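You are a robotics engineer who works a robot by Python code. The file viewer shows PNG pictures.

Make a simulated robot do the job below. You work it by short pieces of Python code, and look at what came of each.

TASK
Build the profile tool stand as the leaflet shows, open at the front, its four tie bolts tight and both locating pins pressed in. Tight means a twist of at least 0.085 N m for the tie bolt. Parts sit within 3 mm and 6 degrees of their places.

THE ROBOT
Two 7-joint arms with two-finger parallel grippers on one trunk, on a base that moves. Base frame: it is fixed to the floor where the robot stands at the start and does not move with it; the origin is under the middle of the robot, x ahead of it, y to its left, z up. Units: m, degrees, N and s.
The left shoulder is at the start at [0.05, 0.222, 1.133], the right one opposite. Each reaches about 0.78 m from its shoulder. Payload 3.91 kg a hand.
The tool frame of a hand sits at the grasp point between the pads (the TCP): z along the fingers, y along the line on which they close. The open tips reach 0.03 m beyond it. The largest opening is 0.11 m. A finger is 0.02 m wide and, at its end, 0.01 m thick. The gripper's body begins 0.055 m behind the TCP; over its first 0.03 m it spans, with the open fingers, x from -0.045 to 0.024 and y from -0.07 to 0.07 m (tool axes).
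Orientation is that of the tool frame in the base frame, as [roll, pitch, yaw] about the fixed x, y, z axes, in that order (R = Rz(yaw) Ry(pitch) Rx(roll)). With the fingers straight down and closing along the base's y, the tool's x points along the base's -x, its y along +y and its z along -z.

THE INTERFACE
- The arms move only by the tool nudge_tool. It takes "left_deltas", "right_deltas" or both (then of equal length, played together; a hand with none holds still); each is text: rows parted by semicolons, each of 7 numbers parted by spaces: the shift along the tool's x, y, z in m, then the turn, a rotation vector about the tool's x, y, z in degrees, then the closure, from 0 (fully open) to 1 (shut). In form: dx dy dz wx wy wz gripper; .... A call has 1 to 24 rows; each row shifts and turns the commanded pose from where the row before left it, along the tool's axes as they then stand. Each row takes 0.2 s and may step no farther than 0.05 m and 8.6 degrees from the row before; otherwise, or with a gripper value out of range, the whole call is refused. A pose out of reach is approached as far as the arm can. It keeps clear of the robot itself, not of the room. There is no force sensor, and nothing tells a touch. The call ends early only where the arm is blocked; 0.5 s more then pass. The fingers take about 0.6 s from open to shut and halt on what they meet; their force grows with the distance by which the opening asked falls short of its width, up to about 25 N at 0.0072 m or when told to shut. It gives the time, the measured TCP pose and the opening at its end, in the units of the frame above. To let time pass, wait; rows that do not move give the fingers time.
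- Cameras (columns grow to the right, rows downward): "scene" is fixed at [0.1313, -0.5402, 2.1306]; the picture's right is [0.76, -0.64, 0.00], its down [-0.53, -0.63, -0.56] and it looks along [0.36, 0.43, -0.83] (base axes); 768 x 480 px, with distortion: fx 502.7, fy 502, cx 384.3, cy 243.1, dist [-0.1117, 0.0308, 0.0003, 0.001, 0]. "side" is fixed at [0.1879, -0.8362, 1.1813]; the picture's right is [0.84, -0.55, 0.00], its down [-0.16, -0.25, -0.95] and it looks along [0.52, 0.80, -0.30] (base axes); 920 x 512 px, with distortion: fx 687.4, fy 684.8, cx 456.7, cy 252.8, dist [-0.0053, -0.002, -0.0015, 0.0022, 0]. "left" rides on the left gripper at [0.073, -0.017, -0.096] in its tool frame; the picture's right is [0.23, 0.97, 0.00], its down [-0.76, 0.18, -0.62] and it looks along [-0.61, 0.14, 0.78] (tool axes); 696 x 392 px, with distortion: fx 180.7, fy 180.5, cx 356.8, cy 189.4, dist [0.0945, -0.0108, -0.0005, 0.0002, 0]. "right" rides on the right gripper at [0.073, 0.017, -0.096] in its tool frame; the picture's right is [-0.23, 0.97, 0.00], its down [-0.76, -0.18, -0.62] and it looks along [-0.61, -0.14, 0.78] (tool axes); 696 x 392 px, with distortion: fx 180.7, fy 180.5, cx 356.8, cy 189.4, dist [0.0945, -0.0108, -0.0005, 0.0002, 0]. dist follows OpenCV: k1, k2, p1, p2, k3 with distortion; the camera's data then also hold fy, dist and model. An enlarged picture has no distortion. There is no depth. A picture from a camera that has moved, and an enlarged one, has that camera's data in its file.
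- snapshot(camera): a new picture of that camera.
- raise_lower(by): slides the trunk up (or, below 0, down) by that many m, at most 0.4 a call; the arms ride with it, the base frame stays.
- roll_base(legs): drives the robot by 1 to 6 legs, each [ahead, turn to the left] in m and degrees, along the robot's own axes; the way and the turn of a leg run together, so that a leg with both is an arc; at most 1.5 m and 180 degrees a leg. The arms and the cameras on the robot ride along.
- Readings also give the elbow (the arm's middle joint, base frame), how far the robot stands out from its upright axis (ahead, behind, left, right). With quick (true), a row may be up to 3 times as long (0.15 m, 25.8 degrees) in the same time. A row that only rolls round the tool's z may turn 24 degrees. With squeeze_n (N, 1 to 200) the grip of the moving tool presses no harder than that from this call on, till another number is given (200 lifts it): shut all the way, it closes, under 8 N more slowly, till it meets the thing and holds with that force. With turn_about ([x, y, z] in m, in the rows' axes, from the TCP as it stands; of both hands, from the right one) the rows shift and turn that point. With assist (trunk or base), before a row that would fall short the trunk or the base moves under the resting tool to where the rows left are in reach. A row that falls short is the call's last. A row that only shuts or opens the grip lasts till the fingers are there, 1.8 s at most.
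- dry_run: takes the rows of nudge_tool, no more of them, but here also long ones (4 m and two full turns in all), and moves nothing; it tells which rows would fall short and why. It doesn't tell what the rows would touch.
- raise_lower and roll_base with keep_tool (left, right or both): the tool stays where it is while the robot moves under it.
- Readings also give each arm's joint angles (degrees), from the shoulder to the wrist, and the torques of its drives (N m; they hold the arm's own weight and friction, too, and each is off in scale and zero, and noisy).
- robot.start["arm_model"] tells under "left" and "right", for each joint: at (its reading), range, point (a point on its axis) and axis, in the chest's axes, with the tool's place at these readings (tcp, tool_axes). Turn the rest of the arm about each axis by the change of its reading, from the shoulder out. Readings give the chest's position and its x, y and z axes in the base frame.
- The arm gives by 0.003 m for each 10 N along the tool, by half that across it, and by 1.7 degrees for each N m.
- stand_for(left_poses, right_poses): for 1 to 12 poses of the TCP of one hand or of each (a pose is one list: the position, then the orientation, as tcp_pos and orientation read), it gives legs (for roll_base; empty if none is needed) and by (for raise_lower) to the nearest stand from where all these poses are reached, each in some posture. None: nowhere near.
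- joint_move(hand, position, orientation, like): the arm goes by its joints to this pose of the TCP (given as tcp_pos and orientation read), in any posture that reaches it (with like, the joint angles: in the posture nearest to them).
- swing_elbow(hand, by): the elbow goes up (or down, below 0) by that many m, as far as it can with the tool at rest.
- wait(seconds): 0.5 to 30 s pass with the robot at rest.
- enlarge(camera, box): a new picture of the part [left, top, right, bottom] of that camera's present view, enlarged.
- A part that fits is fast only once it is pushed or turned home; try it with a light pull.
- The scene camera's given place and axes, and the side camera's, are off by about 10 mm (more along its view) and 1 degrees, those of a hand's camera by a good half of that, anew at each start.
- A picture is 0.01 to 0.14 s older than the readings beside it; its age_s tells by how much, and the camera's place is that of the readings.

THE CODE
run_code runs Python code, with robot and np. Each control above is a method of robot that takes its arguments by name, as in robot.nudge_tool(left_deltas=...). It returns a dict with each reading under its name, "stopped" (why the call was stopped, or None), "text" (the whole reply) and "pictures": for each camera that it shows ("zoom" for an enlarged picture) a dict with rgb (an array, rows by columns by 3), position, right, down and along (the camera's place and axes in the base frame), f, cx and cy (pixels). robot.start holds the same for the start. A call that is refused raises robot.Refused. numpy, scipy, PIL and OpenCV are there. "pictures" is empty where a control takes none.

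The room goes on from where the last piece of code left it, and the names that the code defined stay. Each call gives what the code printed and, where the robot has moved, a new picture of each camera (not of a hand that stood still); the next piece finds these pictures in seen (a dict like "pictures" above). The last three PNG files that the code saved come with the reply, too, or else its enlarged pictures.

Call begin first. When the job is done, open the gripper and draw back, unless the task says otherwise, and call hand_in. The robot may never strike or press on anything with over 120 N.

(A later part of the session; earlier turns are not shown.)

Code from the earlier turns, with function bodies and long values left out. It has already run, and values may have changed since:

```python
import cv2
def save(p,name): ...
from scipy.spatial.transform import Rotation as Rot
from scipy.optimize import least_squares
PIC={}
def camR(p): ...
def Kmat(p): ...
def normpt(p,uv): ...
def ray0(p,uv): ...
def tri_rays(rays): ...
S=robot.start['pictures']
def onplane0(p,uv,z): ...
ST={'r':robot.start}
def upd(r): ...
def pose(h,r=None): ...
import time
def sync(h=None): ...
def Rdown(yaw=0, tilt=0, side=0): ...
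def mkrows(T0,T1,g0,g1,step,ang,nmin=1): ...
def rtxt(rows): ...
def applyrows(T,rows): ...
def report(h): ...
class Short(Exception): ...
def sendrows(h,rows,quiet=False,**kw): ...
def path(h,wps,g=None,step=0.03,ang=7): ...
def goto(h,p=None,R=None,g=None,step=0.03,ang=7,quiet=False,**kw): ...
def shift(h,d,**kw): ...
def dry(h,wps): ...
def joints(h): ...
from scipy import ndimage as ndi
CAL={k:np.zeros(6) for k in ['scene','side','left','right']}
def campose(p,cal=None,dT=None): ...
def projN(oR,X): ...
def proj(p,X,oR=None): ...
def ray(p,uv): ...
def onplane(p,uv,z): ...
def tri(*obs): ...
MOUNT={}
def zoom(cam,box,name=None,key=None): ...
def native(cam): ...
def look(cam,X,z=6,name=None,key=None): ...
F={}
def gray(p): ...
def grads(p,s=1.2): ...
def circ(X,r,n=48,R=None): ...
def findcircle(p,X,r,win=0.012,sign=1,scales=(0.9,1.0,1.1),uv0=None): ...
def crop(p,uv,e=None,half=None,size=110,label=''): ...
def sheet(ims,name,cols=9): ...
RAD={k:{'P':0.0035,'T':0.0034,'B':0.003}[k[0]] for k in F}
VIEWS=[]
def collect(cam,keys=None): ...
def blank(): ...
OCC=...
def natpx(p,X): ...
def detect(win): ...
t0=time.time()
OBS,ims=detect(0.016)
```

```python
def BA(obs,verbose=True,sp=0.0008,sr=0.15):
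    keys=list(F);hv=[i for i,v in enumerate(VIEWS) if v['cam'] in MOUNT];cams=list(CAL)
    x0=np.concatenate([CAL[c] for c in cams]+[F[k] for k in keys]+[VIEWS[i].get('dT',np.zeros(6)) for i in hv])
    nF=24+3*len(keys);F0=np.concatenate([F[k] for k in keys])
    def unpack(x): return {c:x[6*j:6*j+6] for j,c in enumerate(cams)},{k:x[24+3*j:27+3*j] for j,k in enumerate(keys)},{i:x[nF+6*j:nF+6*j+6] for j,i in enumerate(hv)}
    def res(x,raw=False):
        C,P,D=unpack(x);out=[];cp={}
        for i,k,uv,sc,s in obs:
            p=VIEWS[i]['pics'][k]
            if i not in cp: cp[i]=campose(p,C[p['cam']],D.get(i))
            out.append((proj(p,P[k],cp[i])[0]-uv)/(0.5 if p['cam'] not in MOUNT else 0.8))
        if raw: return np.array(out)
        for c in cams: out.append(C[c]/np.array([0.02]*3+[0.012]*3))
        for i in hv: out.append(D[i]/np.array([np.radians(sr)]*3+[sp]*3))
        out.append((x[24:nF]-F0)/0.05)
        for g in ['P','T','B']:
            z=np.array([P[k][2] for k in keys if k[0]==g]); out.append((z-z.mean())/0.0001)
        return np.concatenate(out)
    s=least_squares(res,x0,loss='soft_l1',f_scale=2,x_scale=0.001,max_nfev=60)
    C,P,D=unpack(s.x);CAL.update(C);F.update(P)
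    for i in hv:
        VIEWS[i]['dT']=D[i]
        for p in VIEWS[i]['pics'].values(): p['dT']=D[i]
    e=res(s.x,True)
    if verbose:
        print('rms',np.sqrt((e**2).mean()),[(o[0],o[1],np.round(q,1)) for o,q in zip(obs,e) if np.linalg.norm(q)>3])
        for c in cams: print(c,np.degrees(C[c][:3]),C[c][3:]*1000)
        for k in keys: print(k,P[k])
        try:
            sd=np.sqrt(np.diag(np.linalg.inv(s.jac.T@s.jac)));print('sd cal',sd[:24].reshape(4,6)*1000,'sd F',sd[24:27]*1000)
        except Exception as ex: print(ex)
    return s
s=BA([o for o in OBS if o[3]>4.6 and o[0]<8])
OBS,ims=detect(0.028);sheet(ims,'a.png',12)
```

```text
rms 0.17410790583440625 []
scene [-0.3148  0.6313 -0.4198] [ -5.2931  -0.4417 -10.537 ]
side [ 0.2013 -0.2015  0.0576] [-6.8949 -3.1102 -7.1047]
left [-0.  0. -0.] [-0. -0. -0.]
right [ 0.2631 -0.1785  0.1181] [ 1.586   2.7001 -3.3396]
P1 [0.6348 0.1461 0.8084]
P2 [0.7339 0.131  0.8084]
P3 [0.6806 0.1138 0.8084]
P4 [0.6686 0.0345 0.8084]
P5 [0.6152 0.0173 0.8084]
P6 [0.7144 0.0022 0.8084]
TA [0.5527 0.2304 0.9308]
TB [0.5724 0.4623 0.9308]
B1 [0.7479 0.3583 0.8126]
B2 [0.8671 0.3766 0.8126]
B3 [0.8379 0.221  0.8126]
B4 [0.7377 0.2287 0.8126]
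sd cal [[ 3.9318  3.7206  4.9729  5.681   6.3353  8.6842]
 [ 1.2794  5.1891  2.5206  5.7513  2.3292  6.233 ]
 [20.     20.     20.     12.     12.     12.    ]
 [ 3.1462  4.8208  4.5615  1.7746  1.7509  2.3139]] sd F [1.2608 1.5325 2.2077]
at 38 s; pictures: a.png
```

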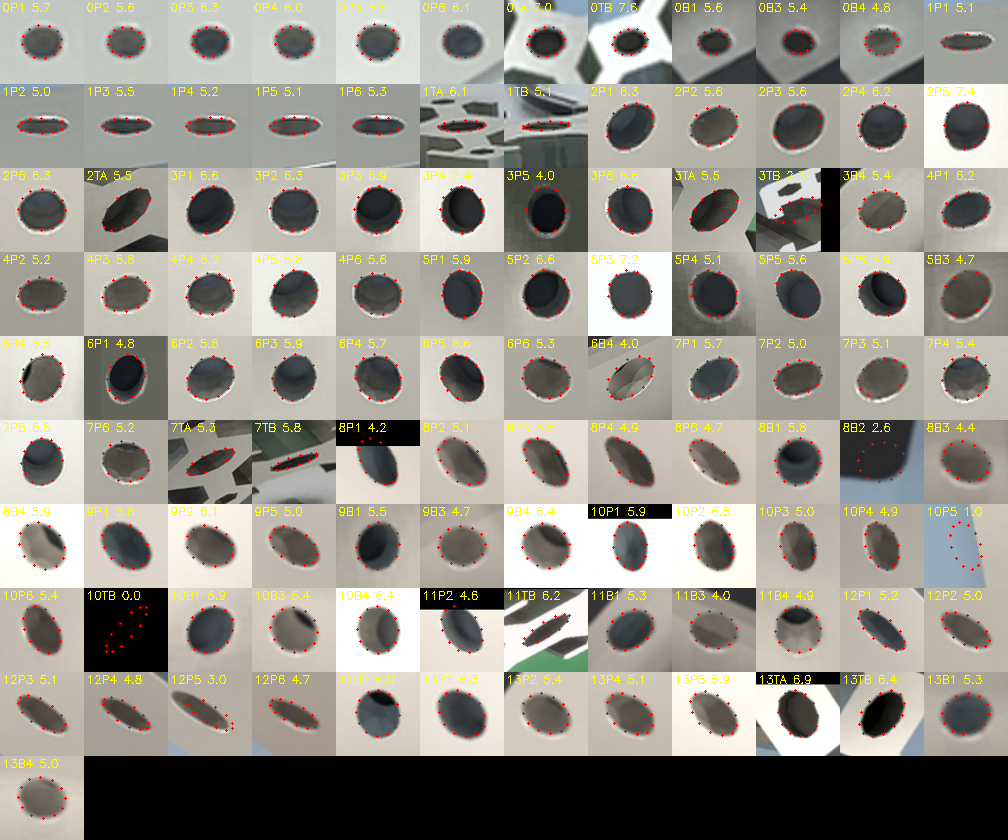

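```python
F['B2']=F['B1']+F['B3']-F['B4']
def inside(o):
    p=VIEWS[o[0]]['pics'][o[1]];H,W=p['rgb'].shape[:2];return 18<o[2][0]<W-18 and 18<o[2][1]<H-18
s=BA([o for o in OBS if o[3]>4.3 and inside(o) and o[1]!='B2'],False)
OBS,ims=detect(0.004)
s=BA([o for o in OBS if o[3]>4.3 and inside(o)])
print([(o[0],o[1]) for o in OBS if o[1]=='B2'])
def tcp_from_cam(h,oR,cal=None):
    c=CAL[h];Rg=Rot.from_matrix(oR[1])*Rot.from_rotvec(c[:3]).inv();og=oR[0]-Rg.apply(c[3:]);Rt=Rg*MOUNT[h][1].inv()
    return og-Rt.apply(MOUNT[h][0]),Rt
for i,v in enumerate(VIEWS):
    if v['cam'] in MOUNT:
        p=list(v['pics'].values())[0];t,R=tcp_from_cam(v['cam'],campose(p))
        print(i,'dT',np.round(v['dT'][3:]*1000,1),np.round(np.degrees(v['dT'][:3]),2),'| true-cmd',np.round((t-v['cmd'][0])*1000,1),np.round(np.degrees((R*v['cmd'][1].inv()).as_rotvec()),2),'| true-read',np.round((t-v['tcp'][0])*1000,1),np.round(np.degrees((R*v['tcp'][1].inv()).as_rotvec()),2))
blank()
```

```text
rms 0.17372004573411381 []
scene [-0.2816  0.4974 -0.4796] [-1.3498  0.381  -8.7228]
side [ 0.211  -0.3005  0.0356] [-4.9024 -3.7682 -5.6368]
left [ 0.3646  0.5606 -0.0538] [ 7.3174  2.1941 11.1924]
right [ 0.312  -0.0394  0.0679] [ 0.414   3.4561 -3.635 ]
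P1 [0.6347 0.1453 0.8095]
P2 [0.7336 0.1304 0.8095]
P3 [0.6805 0.1131 0.8095]
P4 [0.6686 0.0339 0.8095]
P5 [0.6154 0.0167 0.8095]
P6 [0.7143 0.0018 0.8095]
TA [0.5526 0.2292 0.9318]
TB [0.5719 0.461  0.9317]
B1 [0.7473 0.3577 0.8136]
B2 [0.847  0.3502 0.8136]
B3 [0.8372 0.2204 0.8136]
B4 [0.7373 0.2281 0.8136]
sd cal [[1.8411 2.1729 2.3628 3.4845 3.0401 4.8479]
 [1.1148 2.6027 1.4937 3.0291 1.6319 3.6671]
 [1.8535 2.0966 2.306  0.9707 1.1153 1.1594]
 [1.8826 2.5309 2.2926 0.9601 1.0729 1.2174]] sd F [0.6844 0.6754 1.1857]
[(8, 'B2'), (9, 'B2'), (12, 'B2')]
2 dT [ 0.6  0.5 -1. ] [ 0.   -0.02 -0.07] | true-cmd [ 1.3 -0.7 -0.1] [-0.15  0.11  0.14] | true-read [ 0.5 -0.1 -1.9] [ 0.07  0.06 -0.06]
3 dT [-0.2  0.1  0.7] [-0.    0.07  0.03] | true-cmd [ 0.5  0.2 -1.4] [ 0.26  0.27 -0.13] | true-read [-0.4  0.9 -0.7] [-0.02 -0.01 -0.06]
4 dT [-0.1 -0.1  0.5] [ 0.06 -0.01 -0.09] | true-cmd [0.9 1.1 0. ] [ 0.16 -0.18  0.22] | true-read [ 0.3  0.  -1.6] [-0.03  0.12 -0.05]
5 dT [-0.4  0.2 -0.6] [-0.04  0.07  0.04] | true-cmd [-0.  -0.7  1. ] [ 0.3   0.11 -0.06] | true-read [-1.2 -0.1 -1. ] [ 0.11  0.07 -0.02]
6 dT [-0.2 -0.4  0.9] [-0.06 -0.01  0.04] | true-cmd [ 0.3 -1.5  1.2] [ 0.14 -0.32 -0.02] | true-read [-0.8 -1.2 -0.9] [-0.07 -0.03 -0.07]
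7 dT [-0.2 -0.2 -0.4] [ 0.01 -0.    0.07] | true-cmd [0.9 0.5 1.7] [ 0.08 -0.34 -0.05] | true-read [ 1.1  0.5 -0.7] [ 0.1   0.07 -0.05]
8 dT [-0.9 -0.6 -0.3] [-0.01  0.08  0.04] | true-cmd [-0.3 -1.3 -0.7] [0.23 0.24 0.26] | true-read [ 0.4 -0.9 -0.1] [-0.02 -0.02 -0.14]
9 dT [-0.   0.4 -0.4] [0.01 0.04 0.02] | true-cmd [-1.7 -0.4 -0.5] [ 0.03  0.   -0.1 ] | true-read [-1.6  0.3 -0.3] [ 0.03 -0.28  0.06]
10 dT [ 0.5 -0.4  0.2] [-0.07  0.01  0.  ] | true-cmd [-0.5 -0.6 -0.3] [0.31 0.04 0.09] | true-read [ 0.4 -1.6 -1.6] [-0.15 -0.15 -0.04]
11 dT [-0.   0.   0.4] [ 0.02 -0.01  0.01] | true-cmd [ 0.   0.3 -0.7] [ 0.12 -0.44  0.2 ] | true-read [0.2 0.7 0.5] [ 0.11 -0.03 -0.08]
12 dT [ 0.2  0.6 -0.1] [ 0.06 -0.02 -0.07] | true-cmd [ 0.1 -0.8 -1.1] [-0.39 -0.09 -0.07] | true-read [ 0.5 -0.3  0.7] [-0.05 -0.11  0.03]
13 dT [0.7 0.1 0.1] [ 0.05 -0.12  0.03] | true-cmd [-0.7 -0.6 -1.1] [ 0.3  -0.12  0.28] | true-read [-1.1 -0.7 -1. ] [ 0.01 -0.07  0.02]
at 38 s; pictures: a.png
```

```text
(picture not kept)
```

```python
def Rz(a): return Rot.from_euler('z',a,degrees=True)
def loop(P): P=np.array(P,float); return [(P[i],P[(i+1)%len(P)]) for i in range(len(P))]
def rect(c,hx,hy,z,trim=0):
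    out=[]
    for s in (1,-1):
        out.append((np.array([c[0]+s*hx,c[1]-hy+trim,z]),np.array([c[0]+s*hx,c[1]+hy-trim,z])))
        out.append((np.array([c[0]-hx+trim,c[1]+s*hy,z]),np.array([c[0]+hx-trim,c[1]+s*hy,z])))
    return out
def xf(segs,t,R):
    a=R.apply(np.array(segs,float).reshape(-1,3))+t; return a.reshape(-1,2,3)
def hidden(o,X,boxes,eps=0.0006):
    hid=np.zeros(len(X),bool)
    for c,R,hf in boxes:
        Ri=R.inv();a=Ri.apply(X-c);d=Ri.apply(o-X);hf=np.array(hf)-eps
        d=np.where(abs(d)<1e-9,1e-9,d);t1=(-hf-a)/d;t2=(hf-a)/d
        tn=np.minimum(t1,t2).max(1);tf=np.maximum(t1,t2).min(1)
        hid|=(tn<tf)&(tf>0)&(tn<1)
    return hid
def gripboxes(T,w,m=0.0015):
    t,R=T;b=[]
    for s in(1,-1):
        b.append((t+R.apply([0,s*(w/2+0.005),0.015]),R,[0.01+m,0.005+m,0.015+m]))
        b.append((t+R.apply([0,s*(w/2+0.008),-0.028]),R,[0.012+m,0.008+m,0.028+m]))
    b.append((t+R.apply([-0.0105,0,-0.085]),R,[0.0345+m,0.07+m,0.03+m]))
    return b
def samples(segs,ds):
    L=np.linalg.norm(segs[:,1]-segs[:,0],axis=1);I=[];T=[]
    for i,l in enumerate(L):
        n=max(1,int(l/ds));I+=[i]*n;T+=list((np.arange(n)+0.5)/n)
    return np.array(I),np.array(T)[:,None]
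def spts(segs,I,T): return segs[I,0]*(1-T)+segs[I,1]*T
def _pm(model,x,p):
    segs,boxes=model(x,p); return np.array(segs),boxes
def fit(model,x0,pics,sig,wins=(2.5,1.2,0.6,0.4),ds=0.001,verbose=True,gmin=1.5,prior=None):
    x=np.array(x0,float);sig=np.array(sig,float);free=sig>0;xp=x.copy() if prior is None else np.array(prior,float)
    for p in pics:
        if '_g' not in p: p['_g']=grads(p,1.0)
    for w in wins:
        M=[]
        for p in pics:
            oR=campose(p);segs,boxes=_pm(model,x,p)
            if len(segs)==0: continue
            I,T=samples(segs,ds);X=spts(segs,I,T);H,W=p['rgb'].shape[:2]
            z=projN(oR,X)[1];uv=proj(p,X,oR);dd=segs[I,1]-segs[I,0];dd/=np.linalg.norm(dd,axis=1)[:,None]
            tg=proj(p,X+dd*1e-4,oR)-uv;tl=np.linalg.norm(tg,axis=1);n=np.c_[tg[:,1],-tg[:,0]]/tl[:,None]
            ok=(z>0.01)&(uv[:,0]>4)&(uv[:,0]<W-5)&(uv[:,1]>4)&(uv[:,1]<H-5)&~hidden(oR[0],X,boxes+p.get('occ',[]))
            if ok.sum()<1: continue
            I,T,uv,n,z=I[ok],T[ok],uv[ok],n[ok],z[ok];ppm=p['f']/z.mean()/1000
            wp=max(2.0,w*ppm);k=np.arange(-np.ceil(wp)-1,np.ceil(wp)+1.01,0.5)
            U=(uv[:,0:1]+n[:,0:1]*k).astype(np.float32);V=(uv[:,1:2]+n[:,1:2]*k).astype(np.float32)
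            gx=cv2.remap(p['_g'][0],U,V,cv2.INTER_LINEAR);gy=cv2.remap(p['_g'][1],U,V,cv2.INTER_LINEAR)
            gn=abs(gx*n[:,0:1]+gy*n[:,1:2]);gt=abs(gx*n[:,1:2]-gy*n[:,0:1])
            pk=np.zeros_like(gn,bool);pk[:,1:-1]=(gn[:,1:-1]>=gn[:,:-2])&(gn[:,1:-1]>gn[:,2:])
            sc=np.sqrt(gn)*pk*(gn>gmin)*(gt<0.5*gn)*np.exp(-0.5*(k/wp)**2*1.5)
            j=sc.argmax(1);a=np.arange(len(j));good=sc[a,j]>0;j=np.clip(j,1,len(k)-2)
            y0,y1,y2=gn[a,j-1],gn[a,j],gn[a,j+1];off=k[j]+0.5*np.clip(0.5*(y0-y2)/(y0-2*y1+y2-1e-9),-1,1)
            q=uv+n*off[:,None]
            p['_m']=(uv,q,good)
            if good.sum(): M.append((p,oR,I[good],T[good],q[good],n[good],max(0.5,0.12*ppm)*p.get('sg',1),ppm,len(good)))
        def res(y,raw=False):
            xx=x.copy();xx[free]=xp[free]+y*sig[free];out=[]
            for p,oR,I,T,q,n,s,ppm,_ in M:
                segs=_pm(model,xx,p)[0];e=((proj(p,spts(segs,I,T),campose(p) if p.get('live') else oR)-q)*n).sum(1)
                out.append(e/ppm if raw else e/s/3)
            return out if raw else np.concatenate(out+[y*0.5])
        s=least_squares(res,(x-xp)[free]/sig[free],loss='cauchy',f_scale=max(0.5,w*0.8),max_nfev=25)
        e=res(s.x,True);x[free]=xp[free]+s.x*sig[free]
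    sd=np.zeros(len(x))
    try: sd[free]=np.sqrt(np.diag(np.linalg.inv(s.jac.T@s.jac)))*sig[free]
    except Exception: pass
    if verbose: print('  fit',[(m[0]['cam'],int((abs(q)<0.3).sum()),m[8],round(float(np.median(abs(q))),2)) for m,q in zip(M,e)])
    fit.sd=sd
    return x
def overlay(p,model,x,col=(255,0,0),ds=0.001,im=None):
    im=p['rgb'].copy() if im is None else im
    segs,boxes=_pm(model,x,p)
    if len(segs)==0: return im
    I,T=samples(segs,ds);X=spts(segs,I,T);oR=campose(p)
    ok=(projN(oR,X)[1]>0.01)&~hidden(oR[0],X,boxes+p.get('occ',[]))
    for u,v in proj(p,X[ok],oR) if ok.any() else []:
        if abs(u)<3000 and abs(v)<3000: cv2.circle(im,(int(round(u*16)),int(round(v*16))),10,col,-1,cv2.LINE_AA,4)
    return im
HOLES={'FL':(-0.05,0.065),'BL':(0.05,0.065),'BR':(0.05,-0.065),'FR':(-0.05,-0.065)}
def m_base(x,p):
    # x,y,z(top),yaw,hx,hy,hs,depth
    t=np.array(x[:3]);R=Rz(x[3]);segs=rect((0,0),x[4],x[5],0,0.006)
    o=R.inv().apply(campose(p)[0]-t)
    for c in HOLES.values():
        segs+=rect(c,x[6],x[6],0,0.002)
    return xf(segs,t,R),[]
bc=np.mean([F[k] for k in['B1','B2','B3','B4']],0);byaw=np.degrees(np.arctan2(*(F['B2']+F['B3']-F['B1']-F['B4'])[1::-1]));print(bc,byaw)
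ps=look('side',bc+[0,0,0.01],6,key='si_base');pc=PIC['sc_base']
print(tri((pc,(340,349)),(ps,(400,285))))
x=np.array([bc[0],bc[1],0.828,byaw,0.08,0.095,0.0158,0.014])
save(overlay(ps,m_base,x),'a.png');save(overlay(pc,m_base,x),'b.png');save(overlay(VIEWS[10]['pics']['B4'],m_base,x),'c.png')
```

```text
[0.7922 0.2891 0.8136] -4.346294593862188
(array([0.73  , 0.2347, 0.8347]), array([10.75, 10.75]))
at 38 s; pictures: a.png, b.png, c.png
```

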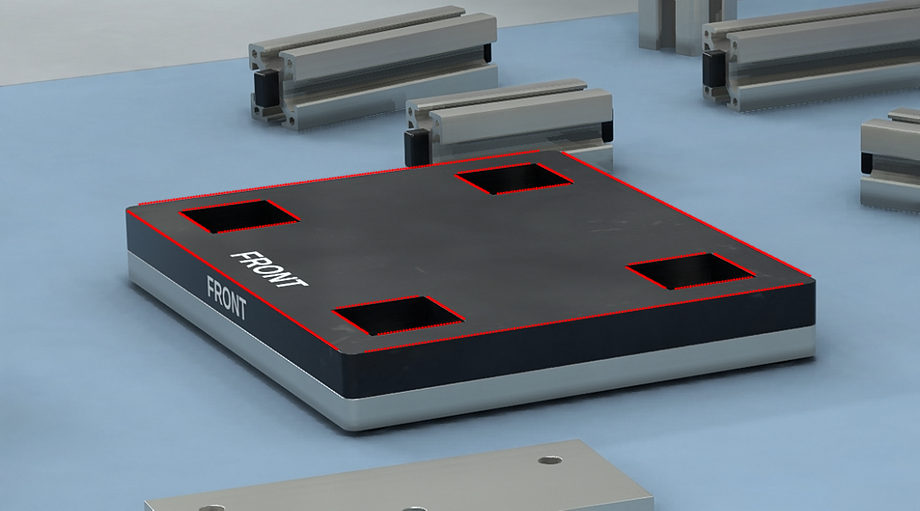

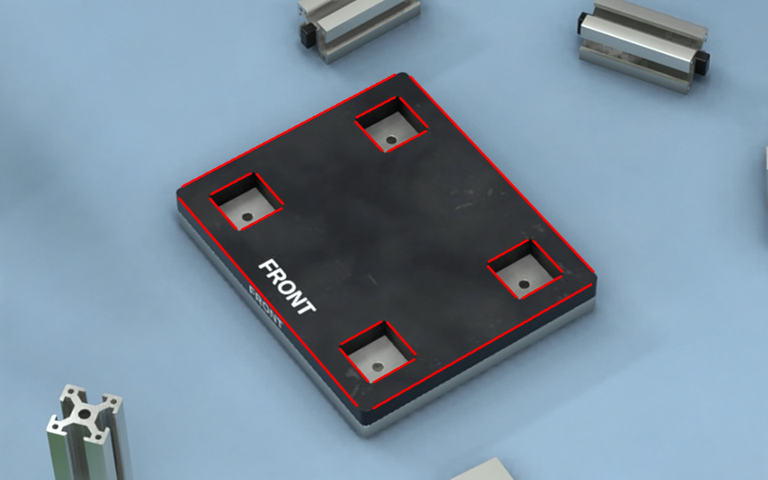

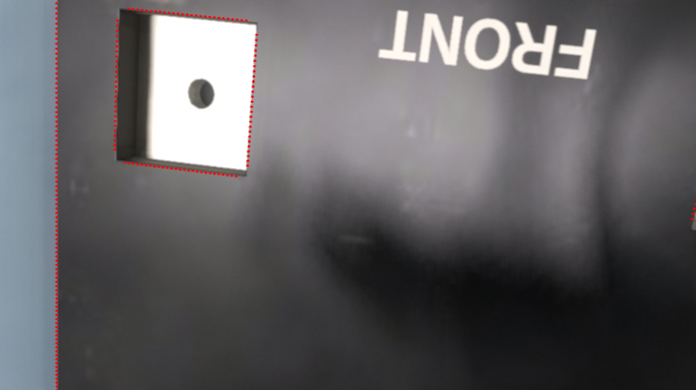

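```python
pics=[ps,pc]+[VIEWS[i]['pics'][k] for i,k in [(10,'B4'),(10,'B1'),(9,'B1'),(9,'B4'),(8,'B1'),(8,'B4'),(5,'B4'),(3,'B4')]]
XB=fit(m_base,x,pics,[.003,.003,.003,1,.003,.003,.002,0]);print(XB,fit.sd*1000)
# profile: local z along its length, from z0 to z1
def prof_segs(L,o,a=0.015,sl=0.004,rc=0.0015,ends=True):
    segs=[];h=L/2
    for k in range(4):
        c,s=np.cos(k*np.pi/2),np.sin(k*np.pi/2);n=np.array([c,s,0]);t=np.array([-s,c,0]);ez=np.array([0,0,1.])
        vis=(o-n*a)@n>0.15*np.linalg.norm(o);front=(o-n*a)@n>0
        for sg in(1,-1):
            if vis: segs.append((n*a+t*sg*sl-ez*(h-0.001),n*a+t*sg*sl+ez*(h-0.001)))
            for e in(1,-1):
                ev=o[2]*e>h
                if ends and (vis or ev) and not(front and not vis and not ev): segs.append((n*a+t*sg*(sl+0.0008)+ez*e*h,n*a+t*sg*(a-rc-0.0005)+ez*e*h))
        n2=t;front2=(o-n2*a)@n2>0
        if front!=front2:
            cc=(n+n2)*(a-rc);d=(o-cc)[:2];d/=np.linalg.norm(d);q=np.array([d[1],-d[0],0]);q*=np.sign(q@(n+n2))
            segs.append((cc+q*rc-ez*(h-0.001),cc+q*rc+ez*(h-0.001)))
    return segs
_PS={}
def profile(t,R,L,p,holes=True,key=None):
    o=R.inv().apply(campose(p)[0]-t)
    k=(id(p),key)
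    # keep the visibility pattern steady while the pose is being optimised
    if k in _PS and np.linalg.norm(_PS[k]-o)<0.004+0.02*np.linalg.norm(o): o=_PS[k]
    elif not profile.hold: _PS[k]=o
    else: o=_PS.setdefault(k,o)
    segs=prof_segs(L,o)
    if holes:
        for e in(1,-1):
            if o[2]*e-L/2>0.25*np.linalg.norm(o-[0,0,e*L/2]): segs+=loop(circ([0,0,e*L/2],0.0034,16))
    return xf(segs,t,R),[(t,R,[0.0142,0.0142,L/2])]
profile.hold=True
def m_post(x,p):
    # x,y,ztop,yaw,L,tiltx,tilty
    R=Rot.from_rotvec(np.radians([x[5],x[6],0]))*Rz(x[3]);return profile(np.array(x[:3])-R.apply([0,0,x[4]/2]),R,x[4],p)
def pfit(model,x0,pics,sig,**kw):
    _PS.clear();x=fit(model,x0,pics,sig,wins=kw.pop('w0',(2.5,1.5)),verbose=False,**kw);_PS.clear()
    x=fit(model,x,pics,sig,wins=(1.0,0.6,0.4),prior=x0,**kw);_PS.clear();return x
ZT=0.8015
goto('left',[0.70,0.36,1.08],Rdown(-5))
look('scene',[0.97,0.5,0.83],3.5,'a.png','sc_far')
look('scene',[1.0,0.25,0.85],5,'b.png','sc_far2')
look('left',[0.97,0.42,0.83],2.5,'c.png','l_far')
```

```text
fit [('side', 1064, 1066, 0.05), ('scene', 833, 1066, 0.11), ('left', 154, 190, 0.02), ('left', 149, 183, 0.03), ('left', 247, 255, 0.03), ('left', 223, 271, 0.08), ('left', 233, 259, 0.08), ('left', 323, 400, 0.13), ('right', 299, 313, 0.13), ('right', 277, 499, 0.1)]
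[ 0.7922  0.2891  0.8277 -4.3808  0.08    0.0949  0.0155  0.014 ] [ 0.0208  0.0166  0.0191 13.8488  0.0252  0.0176  0.0174  0.    ]
left cmd [0.7  0.36 1.08] meas-cmd mm [-0.7 -0.3 -1.2] deg [ 0.1  0.2 -0.2] w 0.1099
at 40 s; pictures: scene, left, side, a.png, b.png, c.png
```

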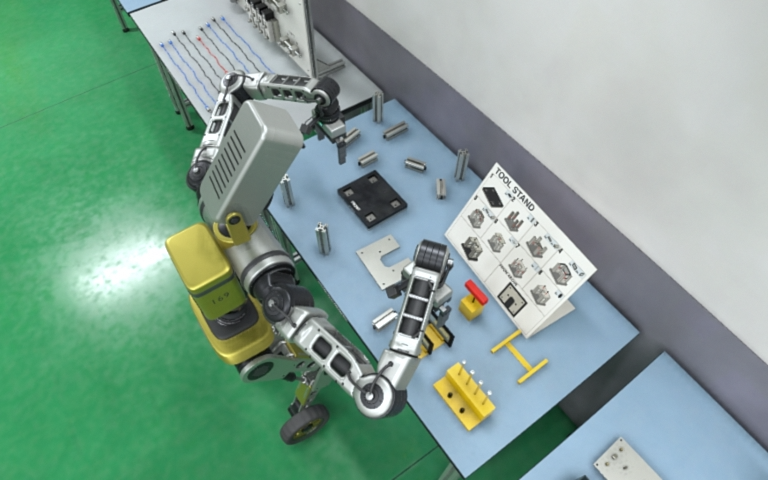

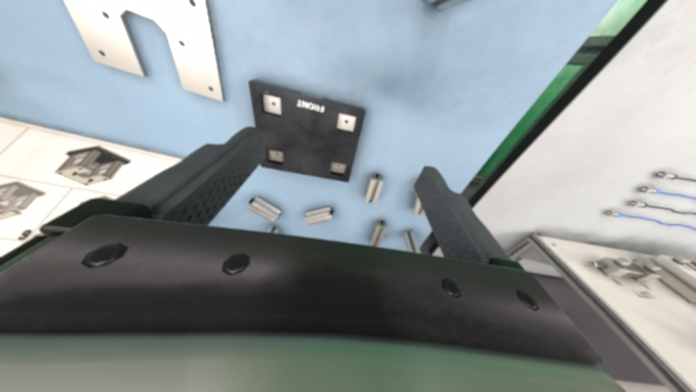

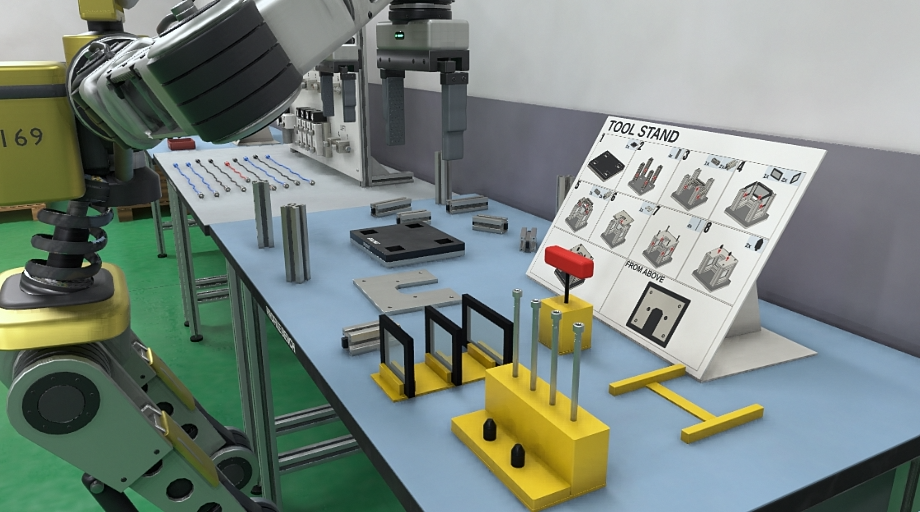

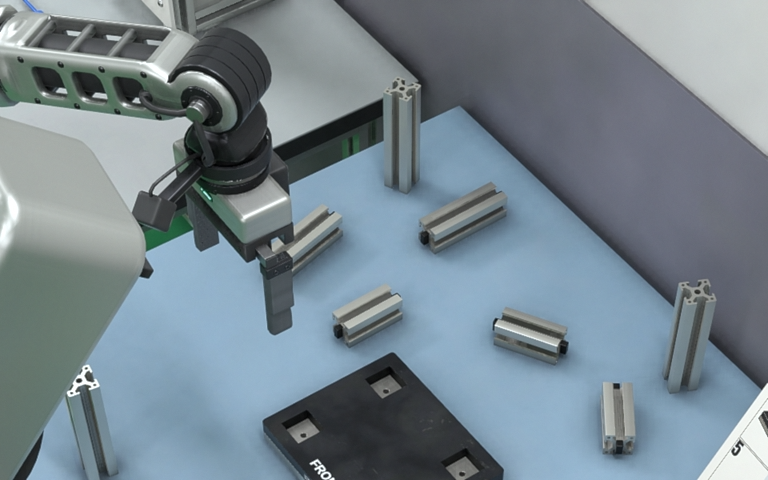

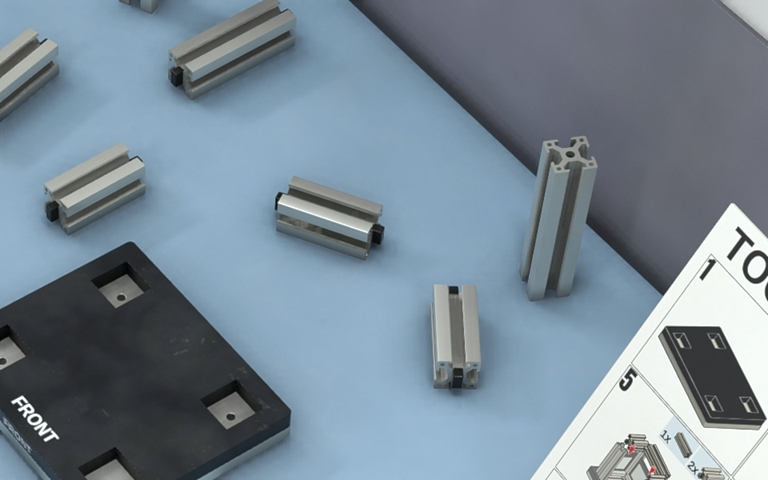

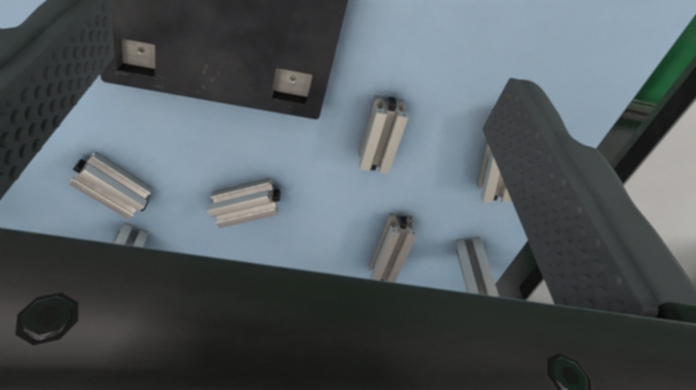

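```python
def score(model,x,pics,s=2.0,ds=0.002):
    tot=[]
    for p in pics:
        if ('_g',s) not in p: p[('_g',s)]=grads(p,s)
        g=p[('_g',s)];_PS.clear()
        oR=campose(p);segs,boxes=_pm(model,x,p);I,T=samples(segs,ds);X=spts(segs,I,T);H,W=p['rgb'].shape[:2]
        uv=proj(p,X,oR);dd=segs[I,1]-segs[I,0];tg=proj(p,X+dd*1e-3,oR)-uv;n=np.c_[tg[:,1],-tg[:,0]]/np.linalg.norm(tg,axis=1)[:,None]
        ok=(uv[:,0]>4)&(uv[:,0]<W-5)&(uv[:,1]>4)&(uv[:,1]<H-5)&~hidden(oR[0],X,boxes+p.get('occ',[]))
        if not ok.any(): continue
        c=[uv[ok,1],uv[ok,0]];gn=abs(ndi.map_coordinates(g[0],c,order=1)*n[ok,0]+ndi.map_coordinates(g[1],c,order=1)*n[ok,1])
        tot.append(np.sqrt(gn).mean())
    return np.mean(tot)
def cropov(p,model,x,X,half=0.08,size=256,label=''):
    ppm=p['f']/projN(campose(p),X)[1][0];q=dict(p);uv=proj(p,X)[0];s=size/2/(half*ppm)
    q['rgb']=cv2.warpAffine(p['rgb'],np.array([[s,0,size/2-s*uv[0]],[0,s,size/2-s*uv[1]]]),(size,size),flags=cv2.INTER_CUBIC if s>1 else cv2.INTER_AREA)
    q['f']=p['f']*s;q['cx']=(p['cx']-uv[0])*s+size/2;q['cy']=(p['cy']-uv[1])*s+size/2
    if 'fy' in q: q['fy']=p['fy']*s
    _PS.clear();im=overlay(q,model,x,ds=max(0.001,half/25)) if model else q['rgb'];cv2.putText(im,label,(2,12),0,0.45,(255,255,0),1);return im
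POST={}
init={'A':F['TA'],'B':F['TB'],'C':onplane(PIC['sc_far'],(402,88),0.9318),'D':onplane(PIC['sc_far2'],(570,154),0.9318)}
ims=[]
for k,c in init.items():
    m=c-[0,0,0.05];pics=[look('scene',m)]+([look('side',m)] if k!='D' else [])
    sc=[score(m_post,[*c,a,0.13,0,0],pics) for a in range(-45,45,3)];a=-45+3*int(np.argmax(sc))
    x=pfit(m_post,[*c,a,0.13,0,0],pics,[.002,.002,.001 if k!='D' else 0,4,.002 if k!='D' else 0,0,0]);POST[k]=x;print(k,a,x)
    ims+=[cropov(p,m_post,x,m-[0,0,0.015],label=k) for p in pics]
sheet(ims,'a.png',4)
```

```text
fit [('scene', 506, 874, 0.24), ('side', 573, 778, 0.1)]
A 33 [ 0.5525  0.2289  0.9319 33.2721  0.1299  0.      0.    ]
  fit [('scene', 206, 604, 0.46), ('side', 313, 580, 0.12)]
B -15 [  0.572    0.4608   0.9316 -14.0767   0.1299   0.       0.    ]
  fit [('scene', 467, 874, 0.26), ('side', 476, 858, 0.16)]
C 21 [ 1.0638  0.5866  0.9311 18.6646  0.1298  0.      0.    ]
  fit [('scene', 443, 880, 0.23)]
D -30 [  1.0956   0.1767   0.9318 -29.4368   0.13     0.       0.    ]
at 40 s; pictures: a.png
```

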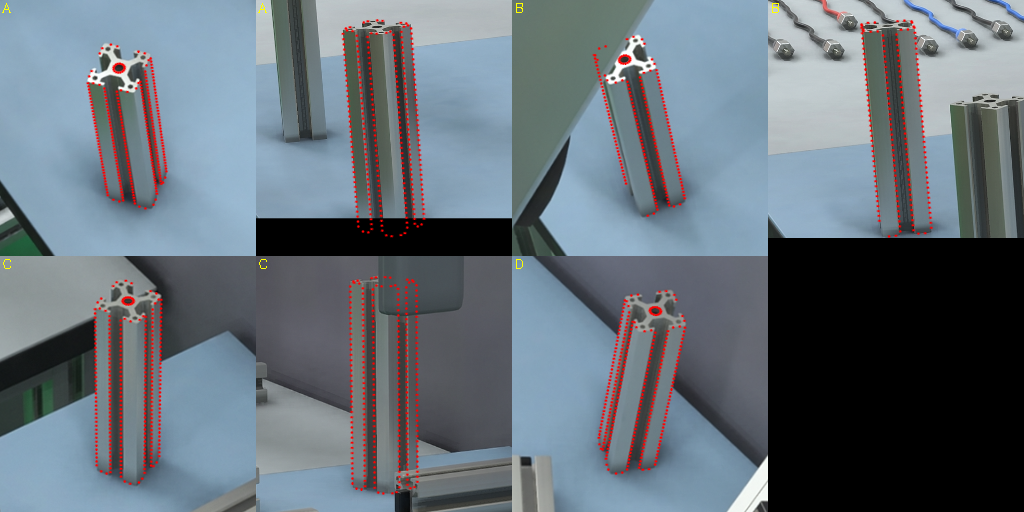

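```python
ZT=0.8018
def gw(w): return float(np.clip(1-w/0.11,0,1))
def grip(h,g,n=1,**kw):
    r=sendrows(h,[[0,0,0,0,0,0,g]]*n,quiet=True,**kw); print(h,'width',r[h+'_width']); return r
def truetcp(h,p):
    return tcp_from_cam(h,campose(p))
xa=POST['A']
print(dry('left',[([xa[0],xa[1],1.03],Rdown(xa[3])),([xa[0],xa[1],0.917],None)]))
goto('left',[xa[0],xa[1],1.03],Rdown(xa[3]),g=gw(0.06))
r=goto('left',[xa[0],xa[1],0.972],step=0.02);print(joints('left'),r['left_elbow'],r['chest position'])
p=look('left',xa[:3]-[0,0,0.02],3);_PS.clear();save(overlay(p,m_post,xa),'a.png')
```

```text
every row is in reach
left cmd [0.5525 0.2289 1.03  ] meas-cmd mm [-1.2 -0.8 -1.9] deg [-0.   0.2 -0.1] w 0.0597
left cmd [0.5525 0.2289 0.972 ] meas-cmd mm [-1.7  0.  -0.6] deg [ 0.1  0.2 -0.1] w 0.0597
[106.4  26.6 -98.6 129.7 -79.3  79.9 -40.3] [0.6157, 0.5052, 1.2087] [0.2697, 0.199, 1.1328]
at 43 s; pictures: scene, left, side, a.png
```

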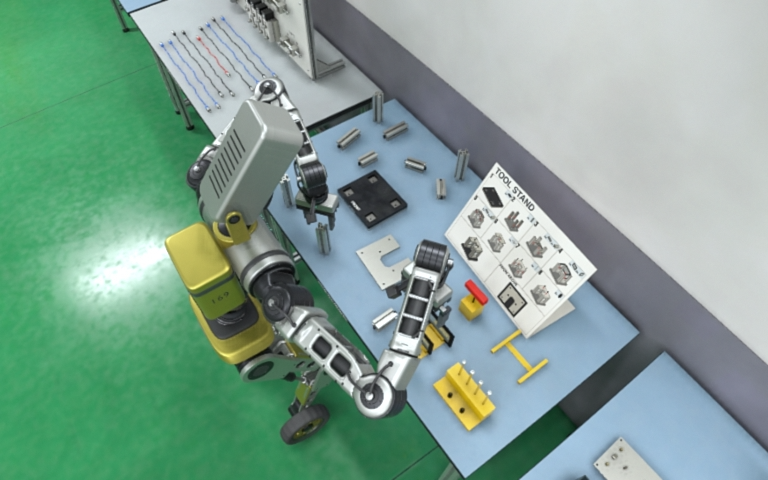

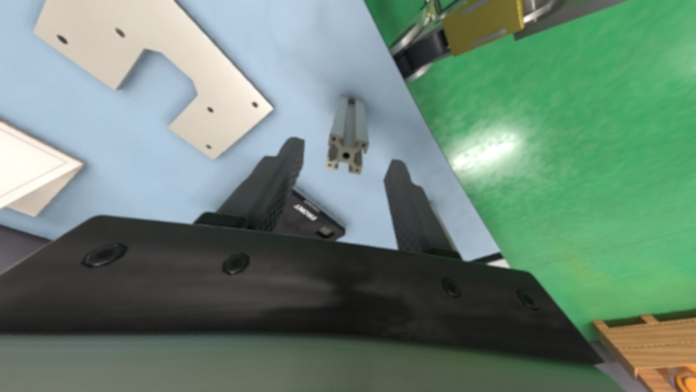

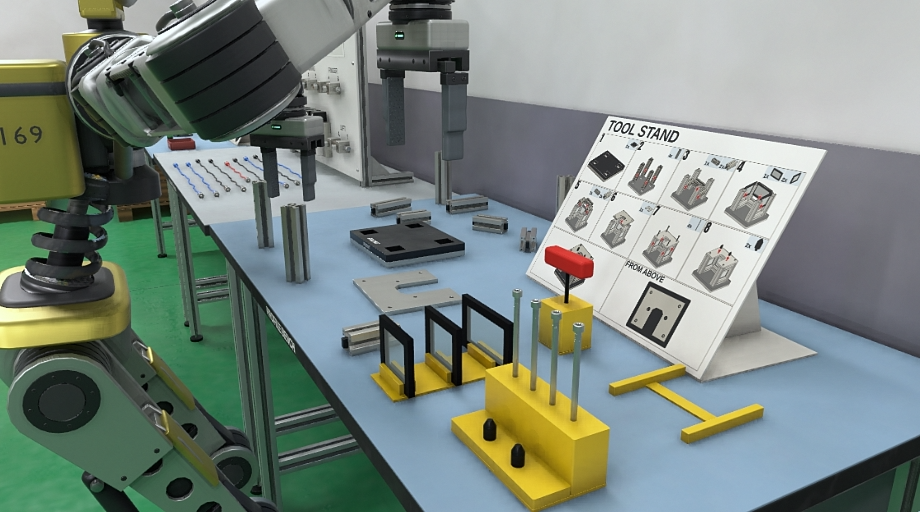

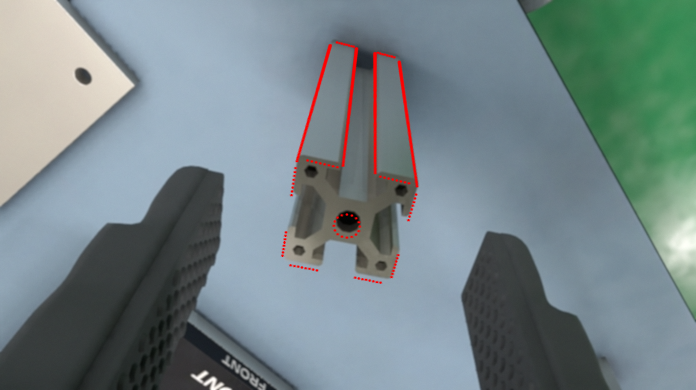

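```python
def bpt(x,y,z): return np.array(XB[:3])+Rz(XB[3]).apply([x,y,z])
goto('left',[xa[0]+0.0005,xa[1],0.917],step=0.015)
grip('left',gw(0.034));grip('left',1.0)
shift('left',[0,0,0.08],step=0.015)
tgt=bpt(*HOLES['BL'],0)
print(dry('left',[([tgt[0],tgt[1],0.997],Rdown(XB[3])),([tgt[0],tgt[1],0.925],None)]))
goto('left',[tgt[0],tgt[1],0.997],Rdown(XB[3]),step=0.025,ang=5)
r=goto('left',[tgt[0],tgt[1],XB[2]+0.115+0.006],step=0.012);print(joints('left'))
def m_hpost(x,p):
    # bottom centre, yaw, tiltx, tilty
    R=Rot.from_rotvec(np.radians([x[4],x[5],0]))*Rz(x[3]);return profile(np.array(x[:3])+R.apply([0,0,0.065]),R,0.13,p)
x0=np.array([tgt[0],tgt[1],XB[2]+0.006,XB[3],0,0])
for c,n,z in [('side','a.png',6),('scene','b.png',6),('left','c.png',4)]:
    p=look(c,tgt+[0,0,0.03],z);_PS.clear();save(overlay(p,m_hpost,x0,ds=0.003),n)
```

```text
left cmd [0.553  0.2289 0.917 ] meas-cmd mm [0.2 1.1 0.2] deg [ 0.1  0.2 -0.1] w 0.0597
left width 0.0336
left width 0.0298
left cmd [0.553  0.2289 0.997 ] meas-cmd mm [-1.2  0.3  0.3] deg [ 0.1  0.2 -0.1] w 0.0298
every row is in reach
left cmd [0.847  0.3501 0.997 ] meas-cmd mm [ 0.7 -0.5 -0.5] deg [-0.2  0.1 -0.2] w 0.0298
left cmd [0.847  0.3501 0.9487] meas-cmd mm [-0.4 -1.1 -0.8] deg [-0.2  0.2 -0.1] w 0.0298
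[  95.3   30.1  -98.5   66.2  -83.3   86.7 -143.6]
at 52 s; pictures: scene, left, side, a.png, b.png, c.png
```

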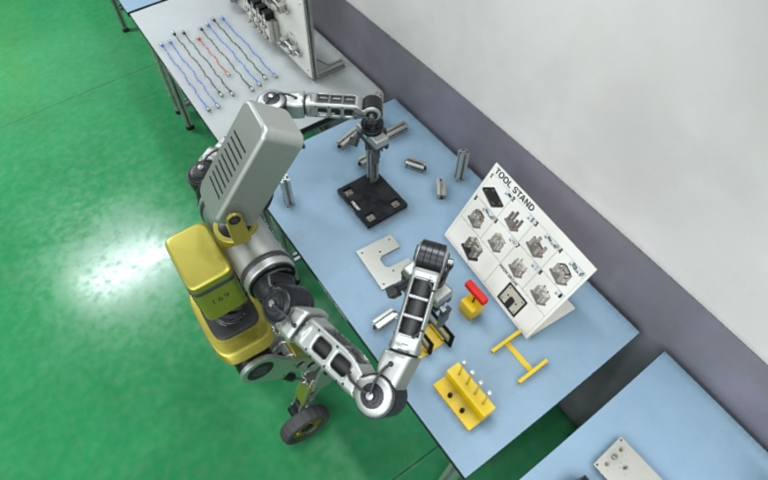

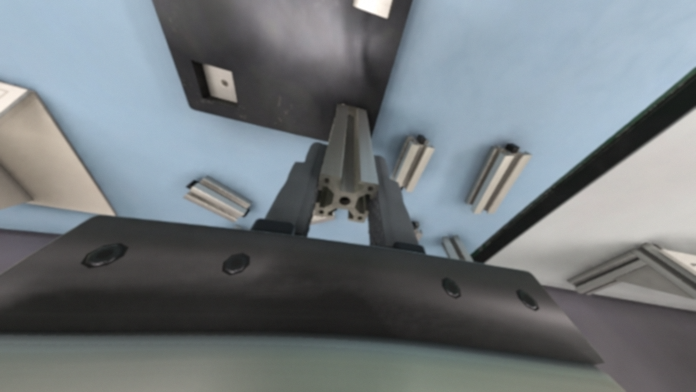

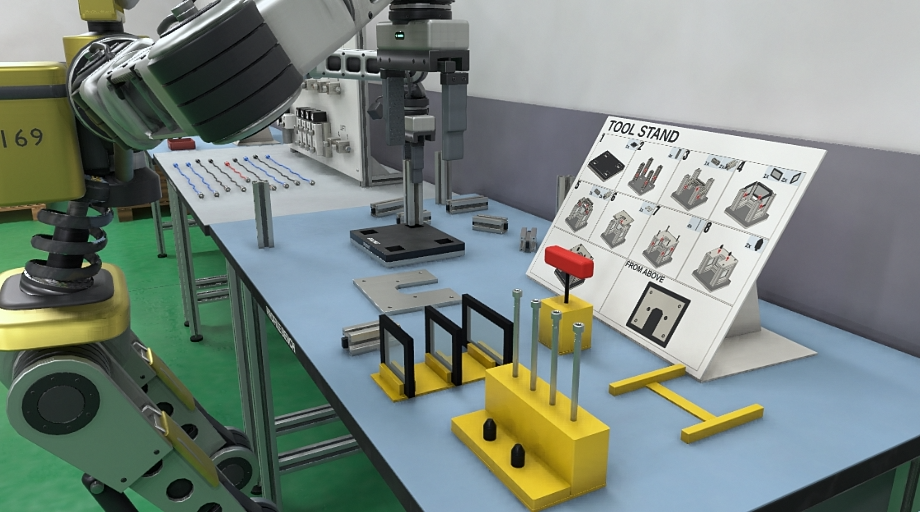

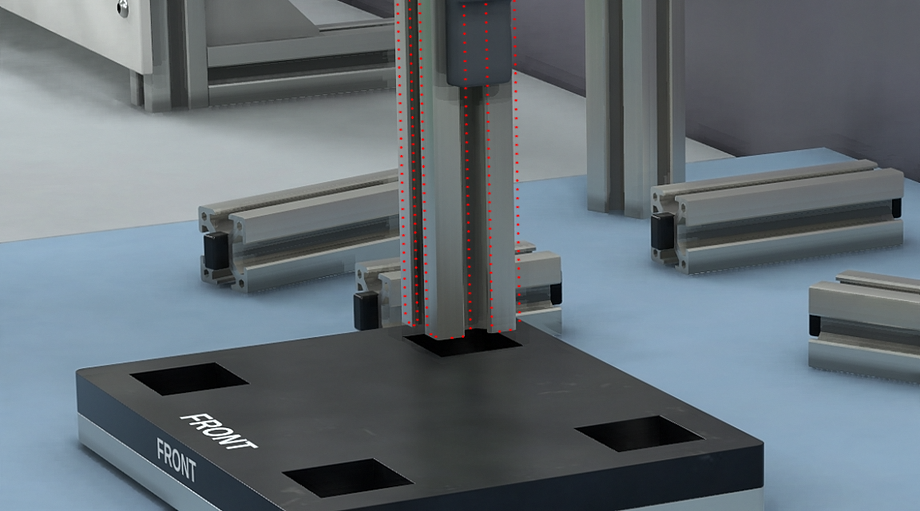

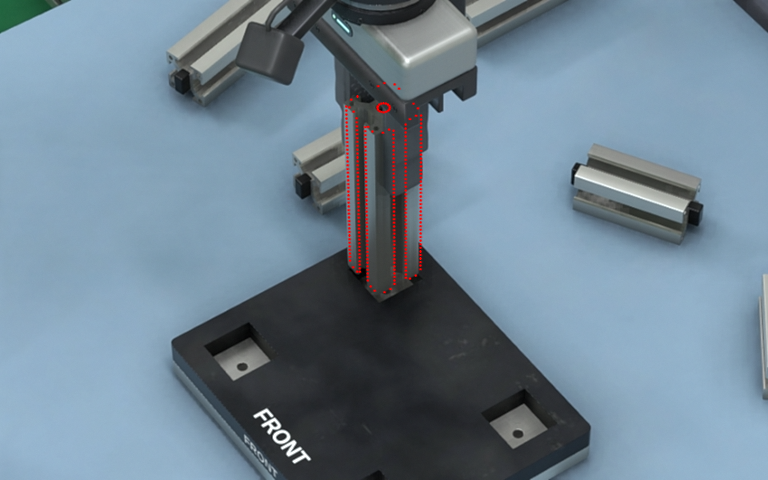

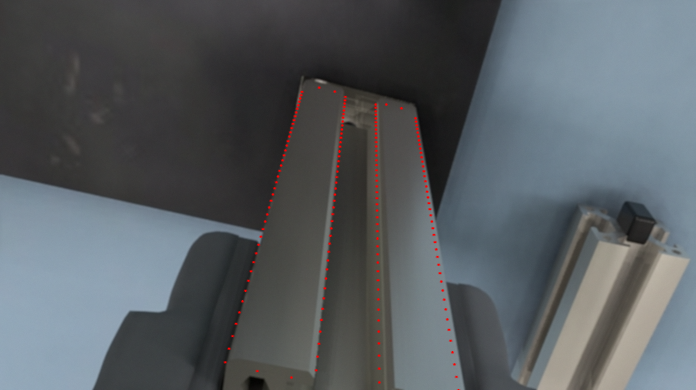

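```python
PLACED={}
def placed(): return list(PLACED.values())
def handocc():
    return gripboxes(pose('left'),ST['r']['left_width'])+gripboxes(pose('right'),ST['r']['right_width'])
def localize(pics,model,x,extra=[],sp=0.001,sr=0.08,verbose=True):
    t=pics[0]['tcp'][0]
    for p in pics: p.pop('dT',None)
    def m(d,p):
        segs,boxes=_pm(model,x,p);Qi=Rot.from_rotvec(d[:3]).inv()
        return (t+Qi.apply(segs.reshape(-1,3)-d[3:]-t)).reshape(-1,2,3),boxes+extra
    d=pfit(m,np.zeros(6),pics,[np.radians(sr)]*3+[sp]*3,verbose=verbose)
    for p in pics: p['dT']=d
    if verbose: print('  dT',np.round(np.degrees(d[:3]),2),np.round(d[3:]*1000,2))
    return d
def looks(cam,pts,z=6,occ=None):
    out=[]
    for X in pts:
        p=look(cam,X,z)
        if p is not None: p['occ']=(handocc()+placed()) if occ is None else occ; out.append(p)
    return out
def remeasure_base(extra=[],verbose=True):
    global XB
    pics=looks('side',[bpt(0,0,0.005)],6,handocc()+placed()+extra)+looks('scene',[bpt(0,0,0)],6,handocc()+placed()+extra)
    x=pfit(m_base,XB,pics,[.002,.002,0,1,0,0,0,0],verbose=verbose)
    print('  base moved',np.round((x-XB)[:2]*1000,2),round(x[3]-XB[3],2));XB=x;return pics
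def meas_post(h,name,x0,show=True):
    tgt=bpt(*HOLES[name],0);b=np.array(x0[:3])
    ex=[(b+[0,0,0.065],Rz(x0[3]),[0.017,0.017,0.067])]
    hp=looks(h,[bpt(*c,0) for c in HOLES.values()],5)
    d=localize(hp,m_base,XB,ex)
    hq=looks(h,[b+[0,0,0.03]],5)+looks(h,[b+[0,0,0.115]],4)
    for p in hq: p['dT']=d
    pics=looks('side',[b+[0,0,0.045]])+looks('scene',[b+[0,0,0.045]])+hq
    pics[1]['sg']=2
    x=pfit(m_hpost,x0,pics,[.002,.002,.002,1,1,1])
    e=x[:3]-tgt;print('  post bottom - pocket mm',np.round(e*1000,2),'yaw %.2f tilt %.2f %.2f'%((x[3]-XB[3]+45)%90-45,x[4],x[5]),'sd',np.round(fit.sd[:3]*1000,2))
    if show: sheet([cropov(p,m_hpost,x,x[:3]+[0,0,0.012 if i<3 else 0.125],half=0.035 if i<3 else 0.025,size=300) for i,p in enumerate(pics)],'a.png',4)
    return x,e
x,e=meas_post('left','BL',x0)
```

```text
Traceback (most recent call last):
  File "code28", line 40, in <module>
    x,e=meas_post('left','BL',x0)
        ~~~~~~~~~^^^^^^^^^^^^^^^^
  File "code28", line 31, in meas_post
    d=localize(hp,m_base,XB,ex)
  File "code28", line 12, in localize
    d=pfit(m,np.zeros(6),pics,[np.radians(sr)]*3+[sp]*3,verbose=verbose)
  File "code24", line 38, in pfit
    _PS.clear();x=fit(model,x0,pics,sig,wins=kw.pop('w0',(2.5,1.5)),verbose=False,**kw);_PS.clear()
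                  ~~~^^^^^^^^^^^^^^^^^^^^^^^^^^^^^^^^^^^^^^^^^^^^^^^^^^^^^^^^^^^^^^^^^^
TypeError: fit() got multiple values for keyword argument 'verbose'
at 52 s; pictures: 247_zoom.png, 248_zoom.png
```

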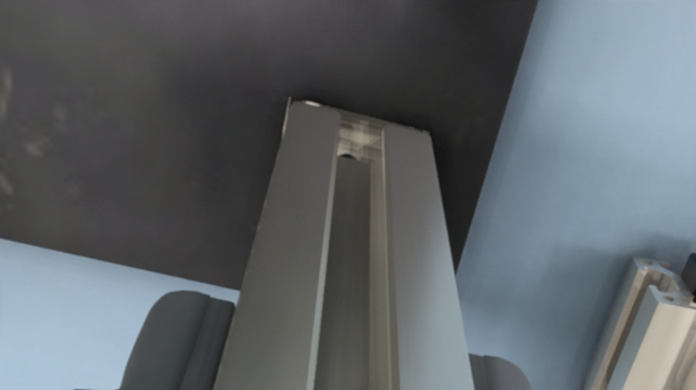

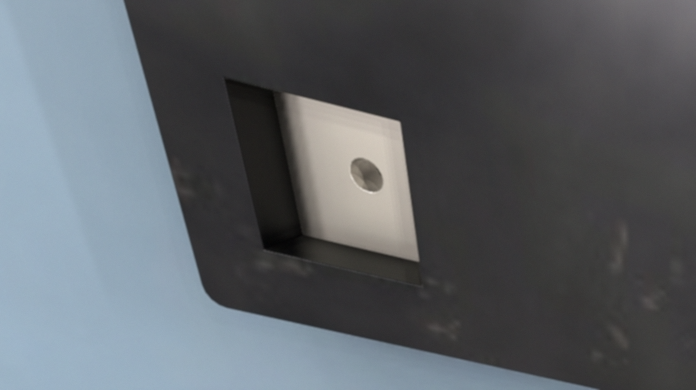

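```python
def pfit(model,x0,pics,sig,verbose=True,w0=(2.5,1.5),**kw):
    _PS.clear();x=fit(model,x0,pics,sig,wins=w0,verbose=False,**kw);_PS.clear()
    x=fit(model,x,pics,sig,wins=(1.0,0.6,0.4),prior=x0,verbose=verbose,**kw);_PS.clear();return x
x,e=meas_post('left','BL',x0)
```

```text
fit [('left', 110, 112, 0.02), ('left', 203, 222, 0.04)]
  dT [0.01 0.03 0.04] [-0.02  0.58  0.12]
  fit [('side', 339, 669, 0.28), ('scene', 182, 633, 0.39), ('left', 437, 506, 0.07), ('left', 223, 260, 0.08)]
  post bottom - pocket mm [-1.21  1.04  5.55] yaw 2.52 tilt -0.19 0.23 sd [0.08 0.08 0.12]
at 52 s; pictures: a.png
```

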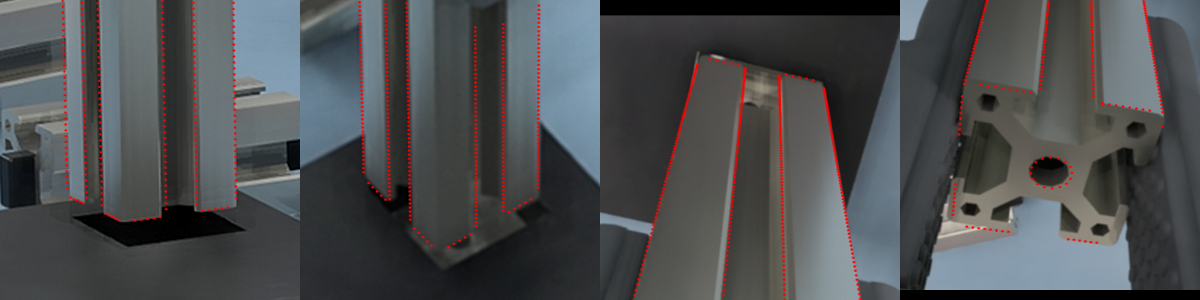

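```python
def rectify(p,t,R,half=0.02,ppm=15000,grid=0.005):
    n=int(2*half*ppm);a=(np.arange(n)+0.5)/ppm-half
    U,V=np.meshgrid(a,a);X=t+R.apply(np.c_[-V.ravel(),-U.ravel(),0*U.ravel()])
    uv=proj(p,X).reshape(n,n,2).astype(np.float32);im=cv2.remap(p['rgb'],uv[...,0],uv[...,1],cv2.INTER_CUBIC)
    if grid:
        for g in np.arange(-np.floor(half/grid)*grid,half,grid):
            k=int((g+half)*ppm)
            for g2 in np.arange(-np.floor(half/grid)*grid,half,grid):
                k2=int((g2+half)*ppm);cv2.drawMarker(im,(k,k2),(255,0,0) if abs(g)+abs(g2)>1e-9 else (0,255,0),cv2.MARKER_CROSS,5,1)
    return im
p=look('left',x[:3]+[0,0,0.13],6,'b.png');p['dT']=np.array([0,0,0,0,0.0006,0.0001])
im=rectify(p,x[:3]+[0,0,0.13],Rz(XB[3]));im=np.clip(im.astype(float)*1.6,0,255).astype(np.uint8);save(im,'a.png')
```

```text
at 52 s; pictures: b.png, a.png
```

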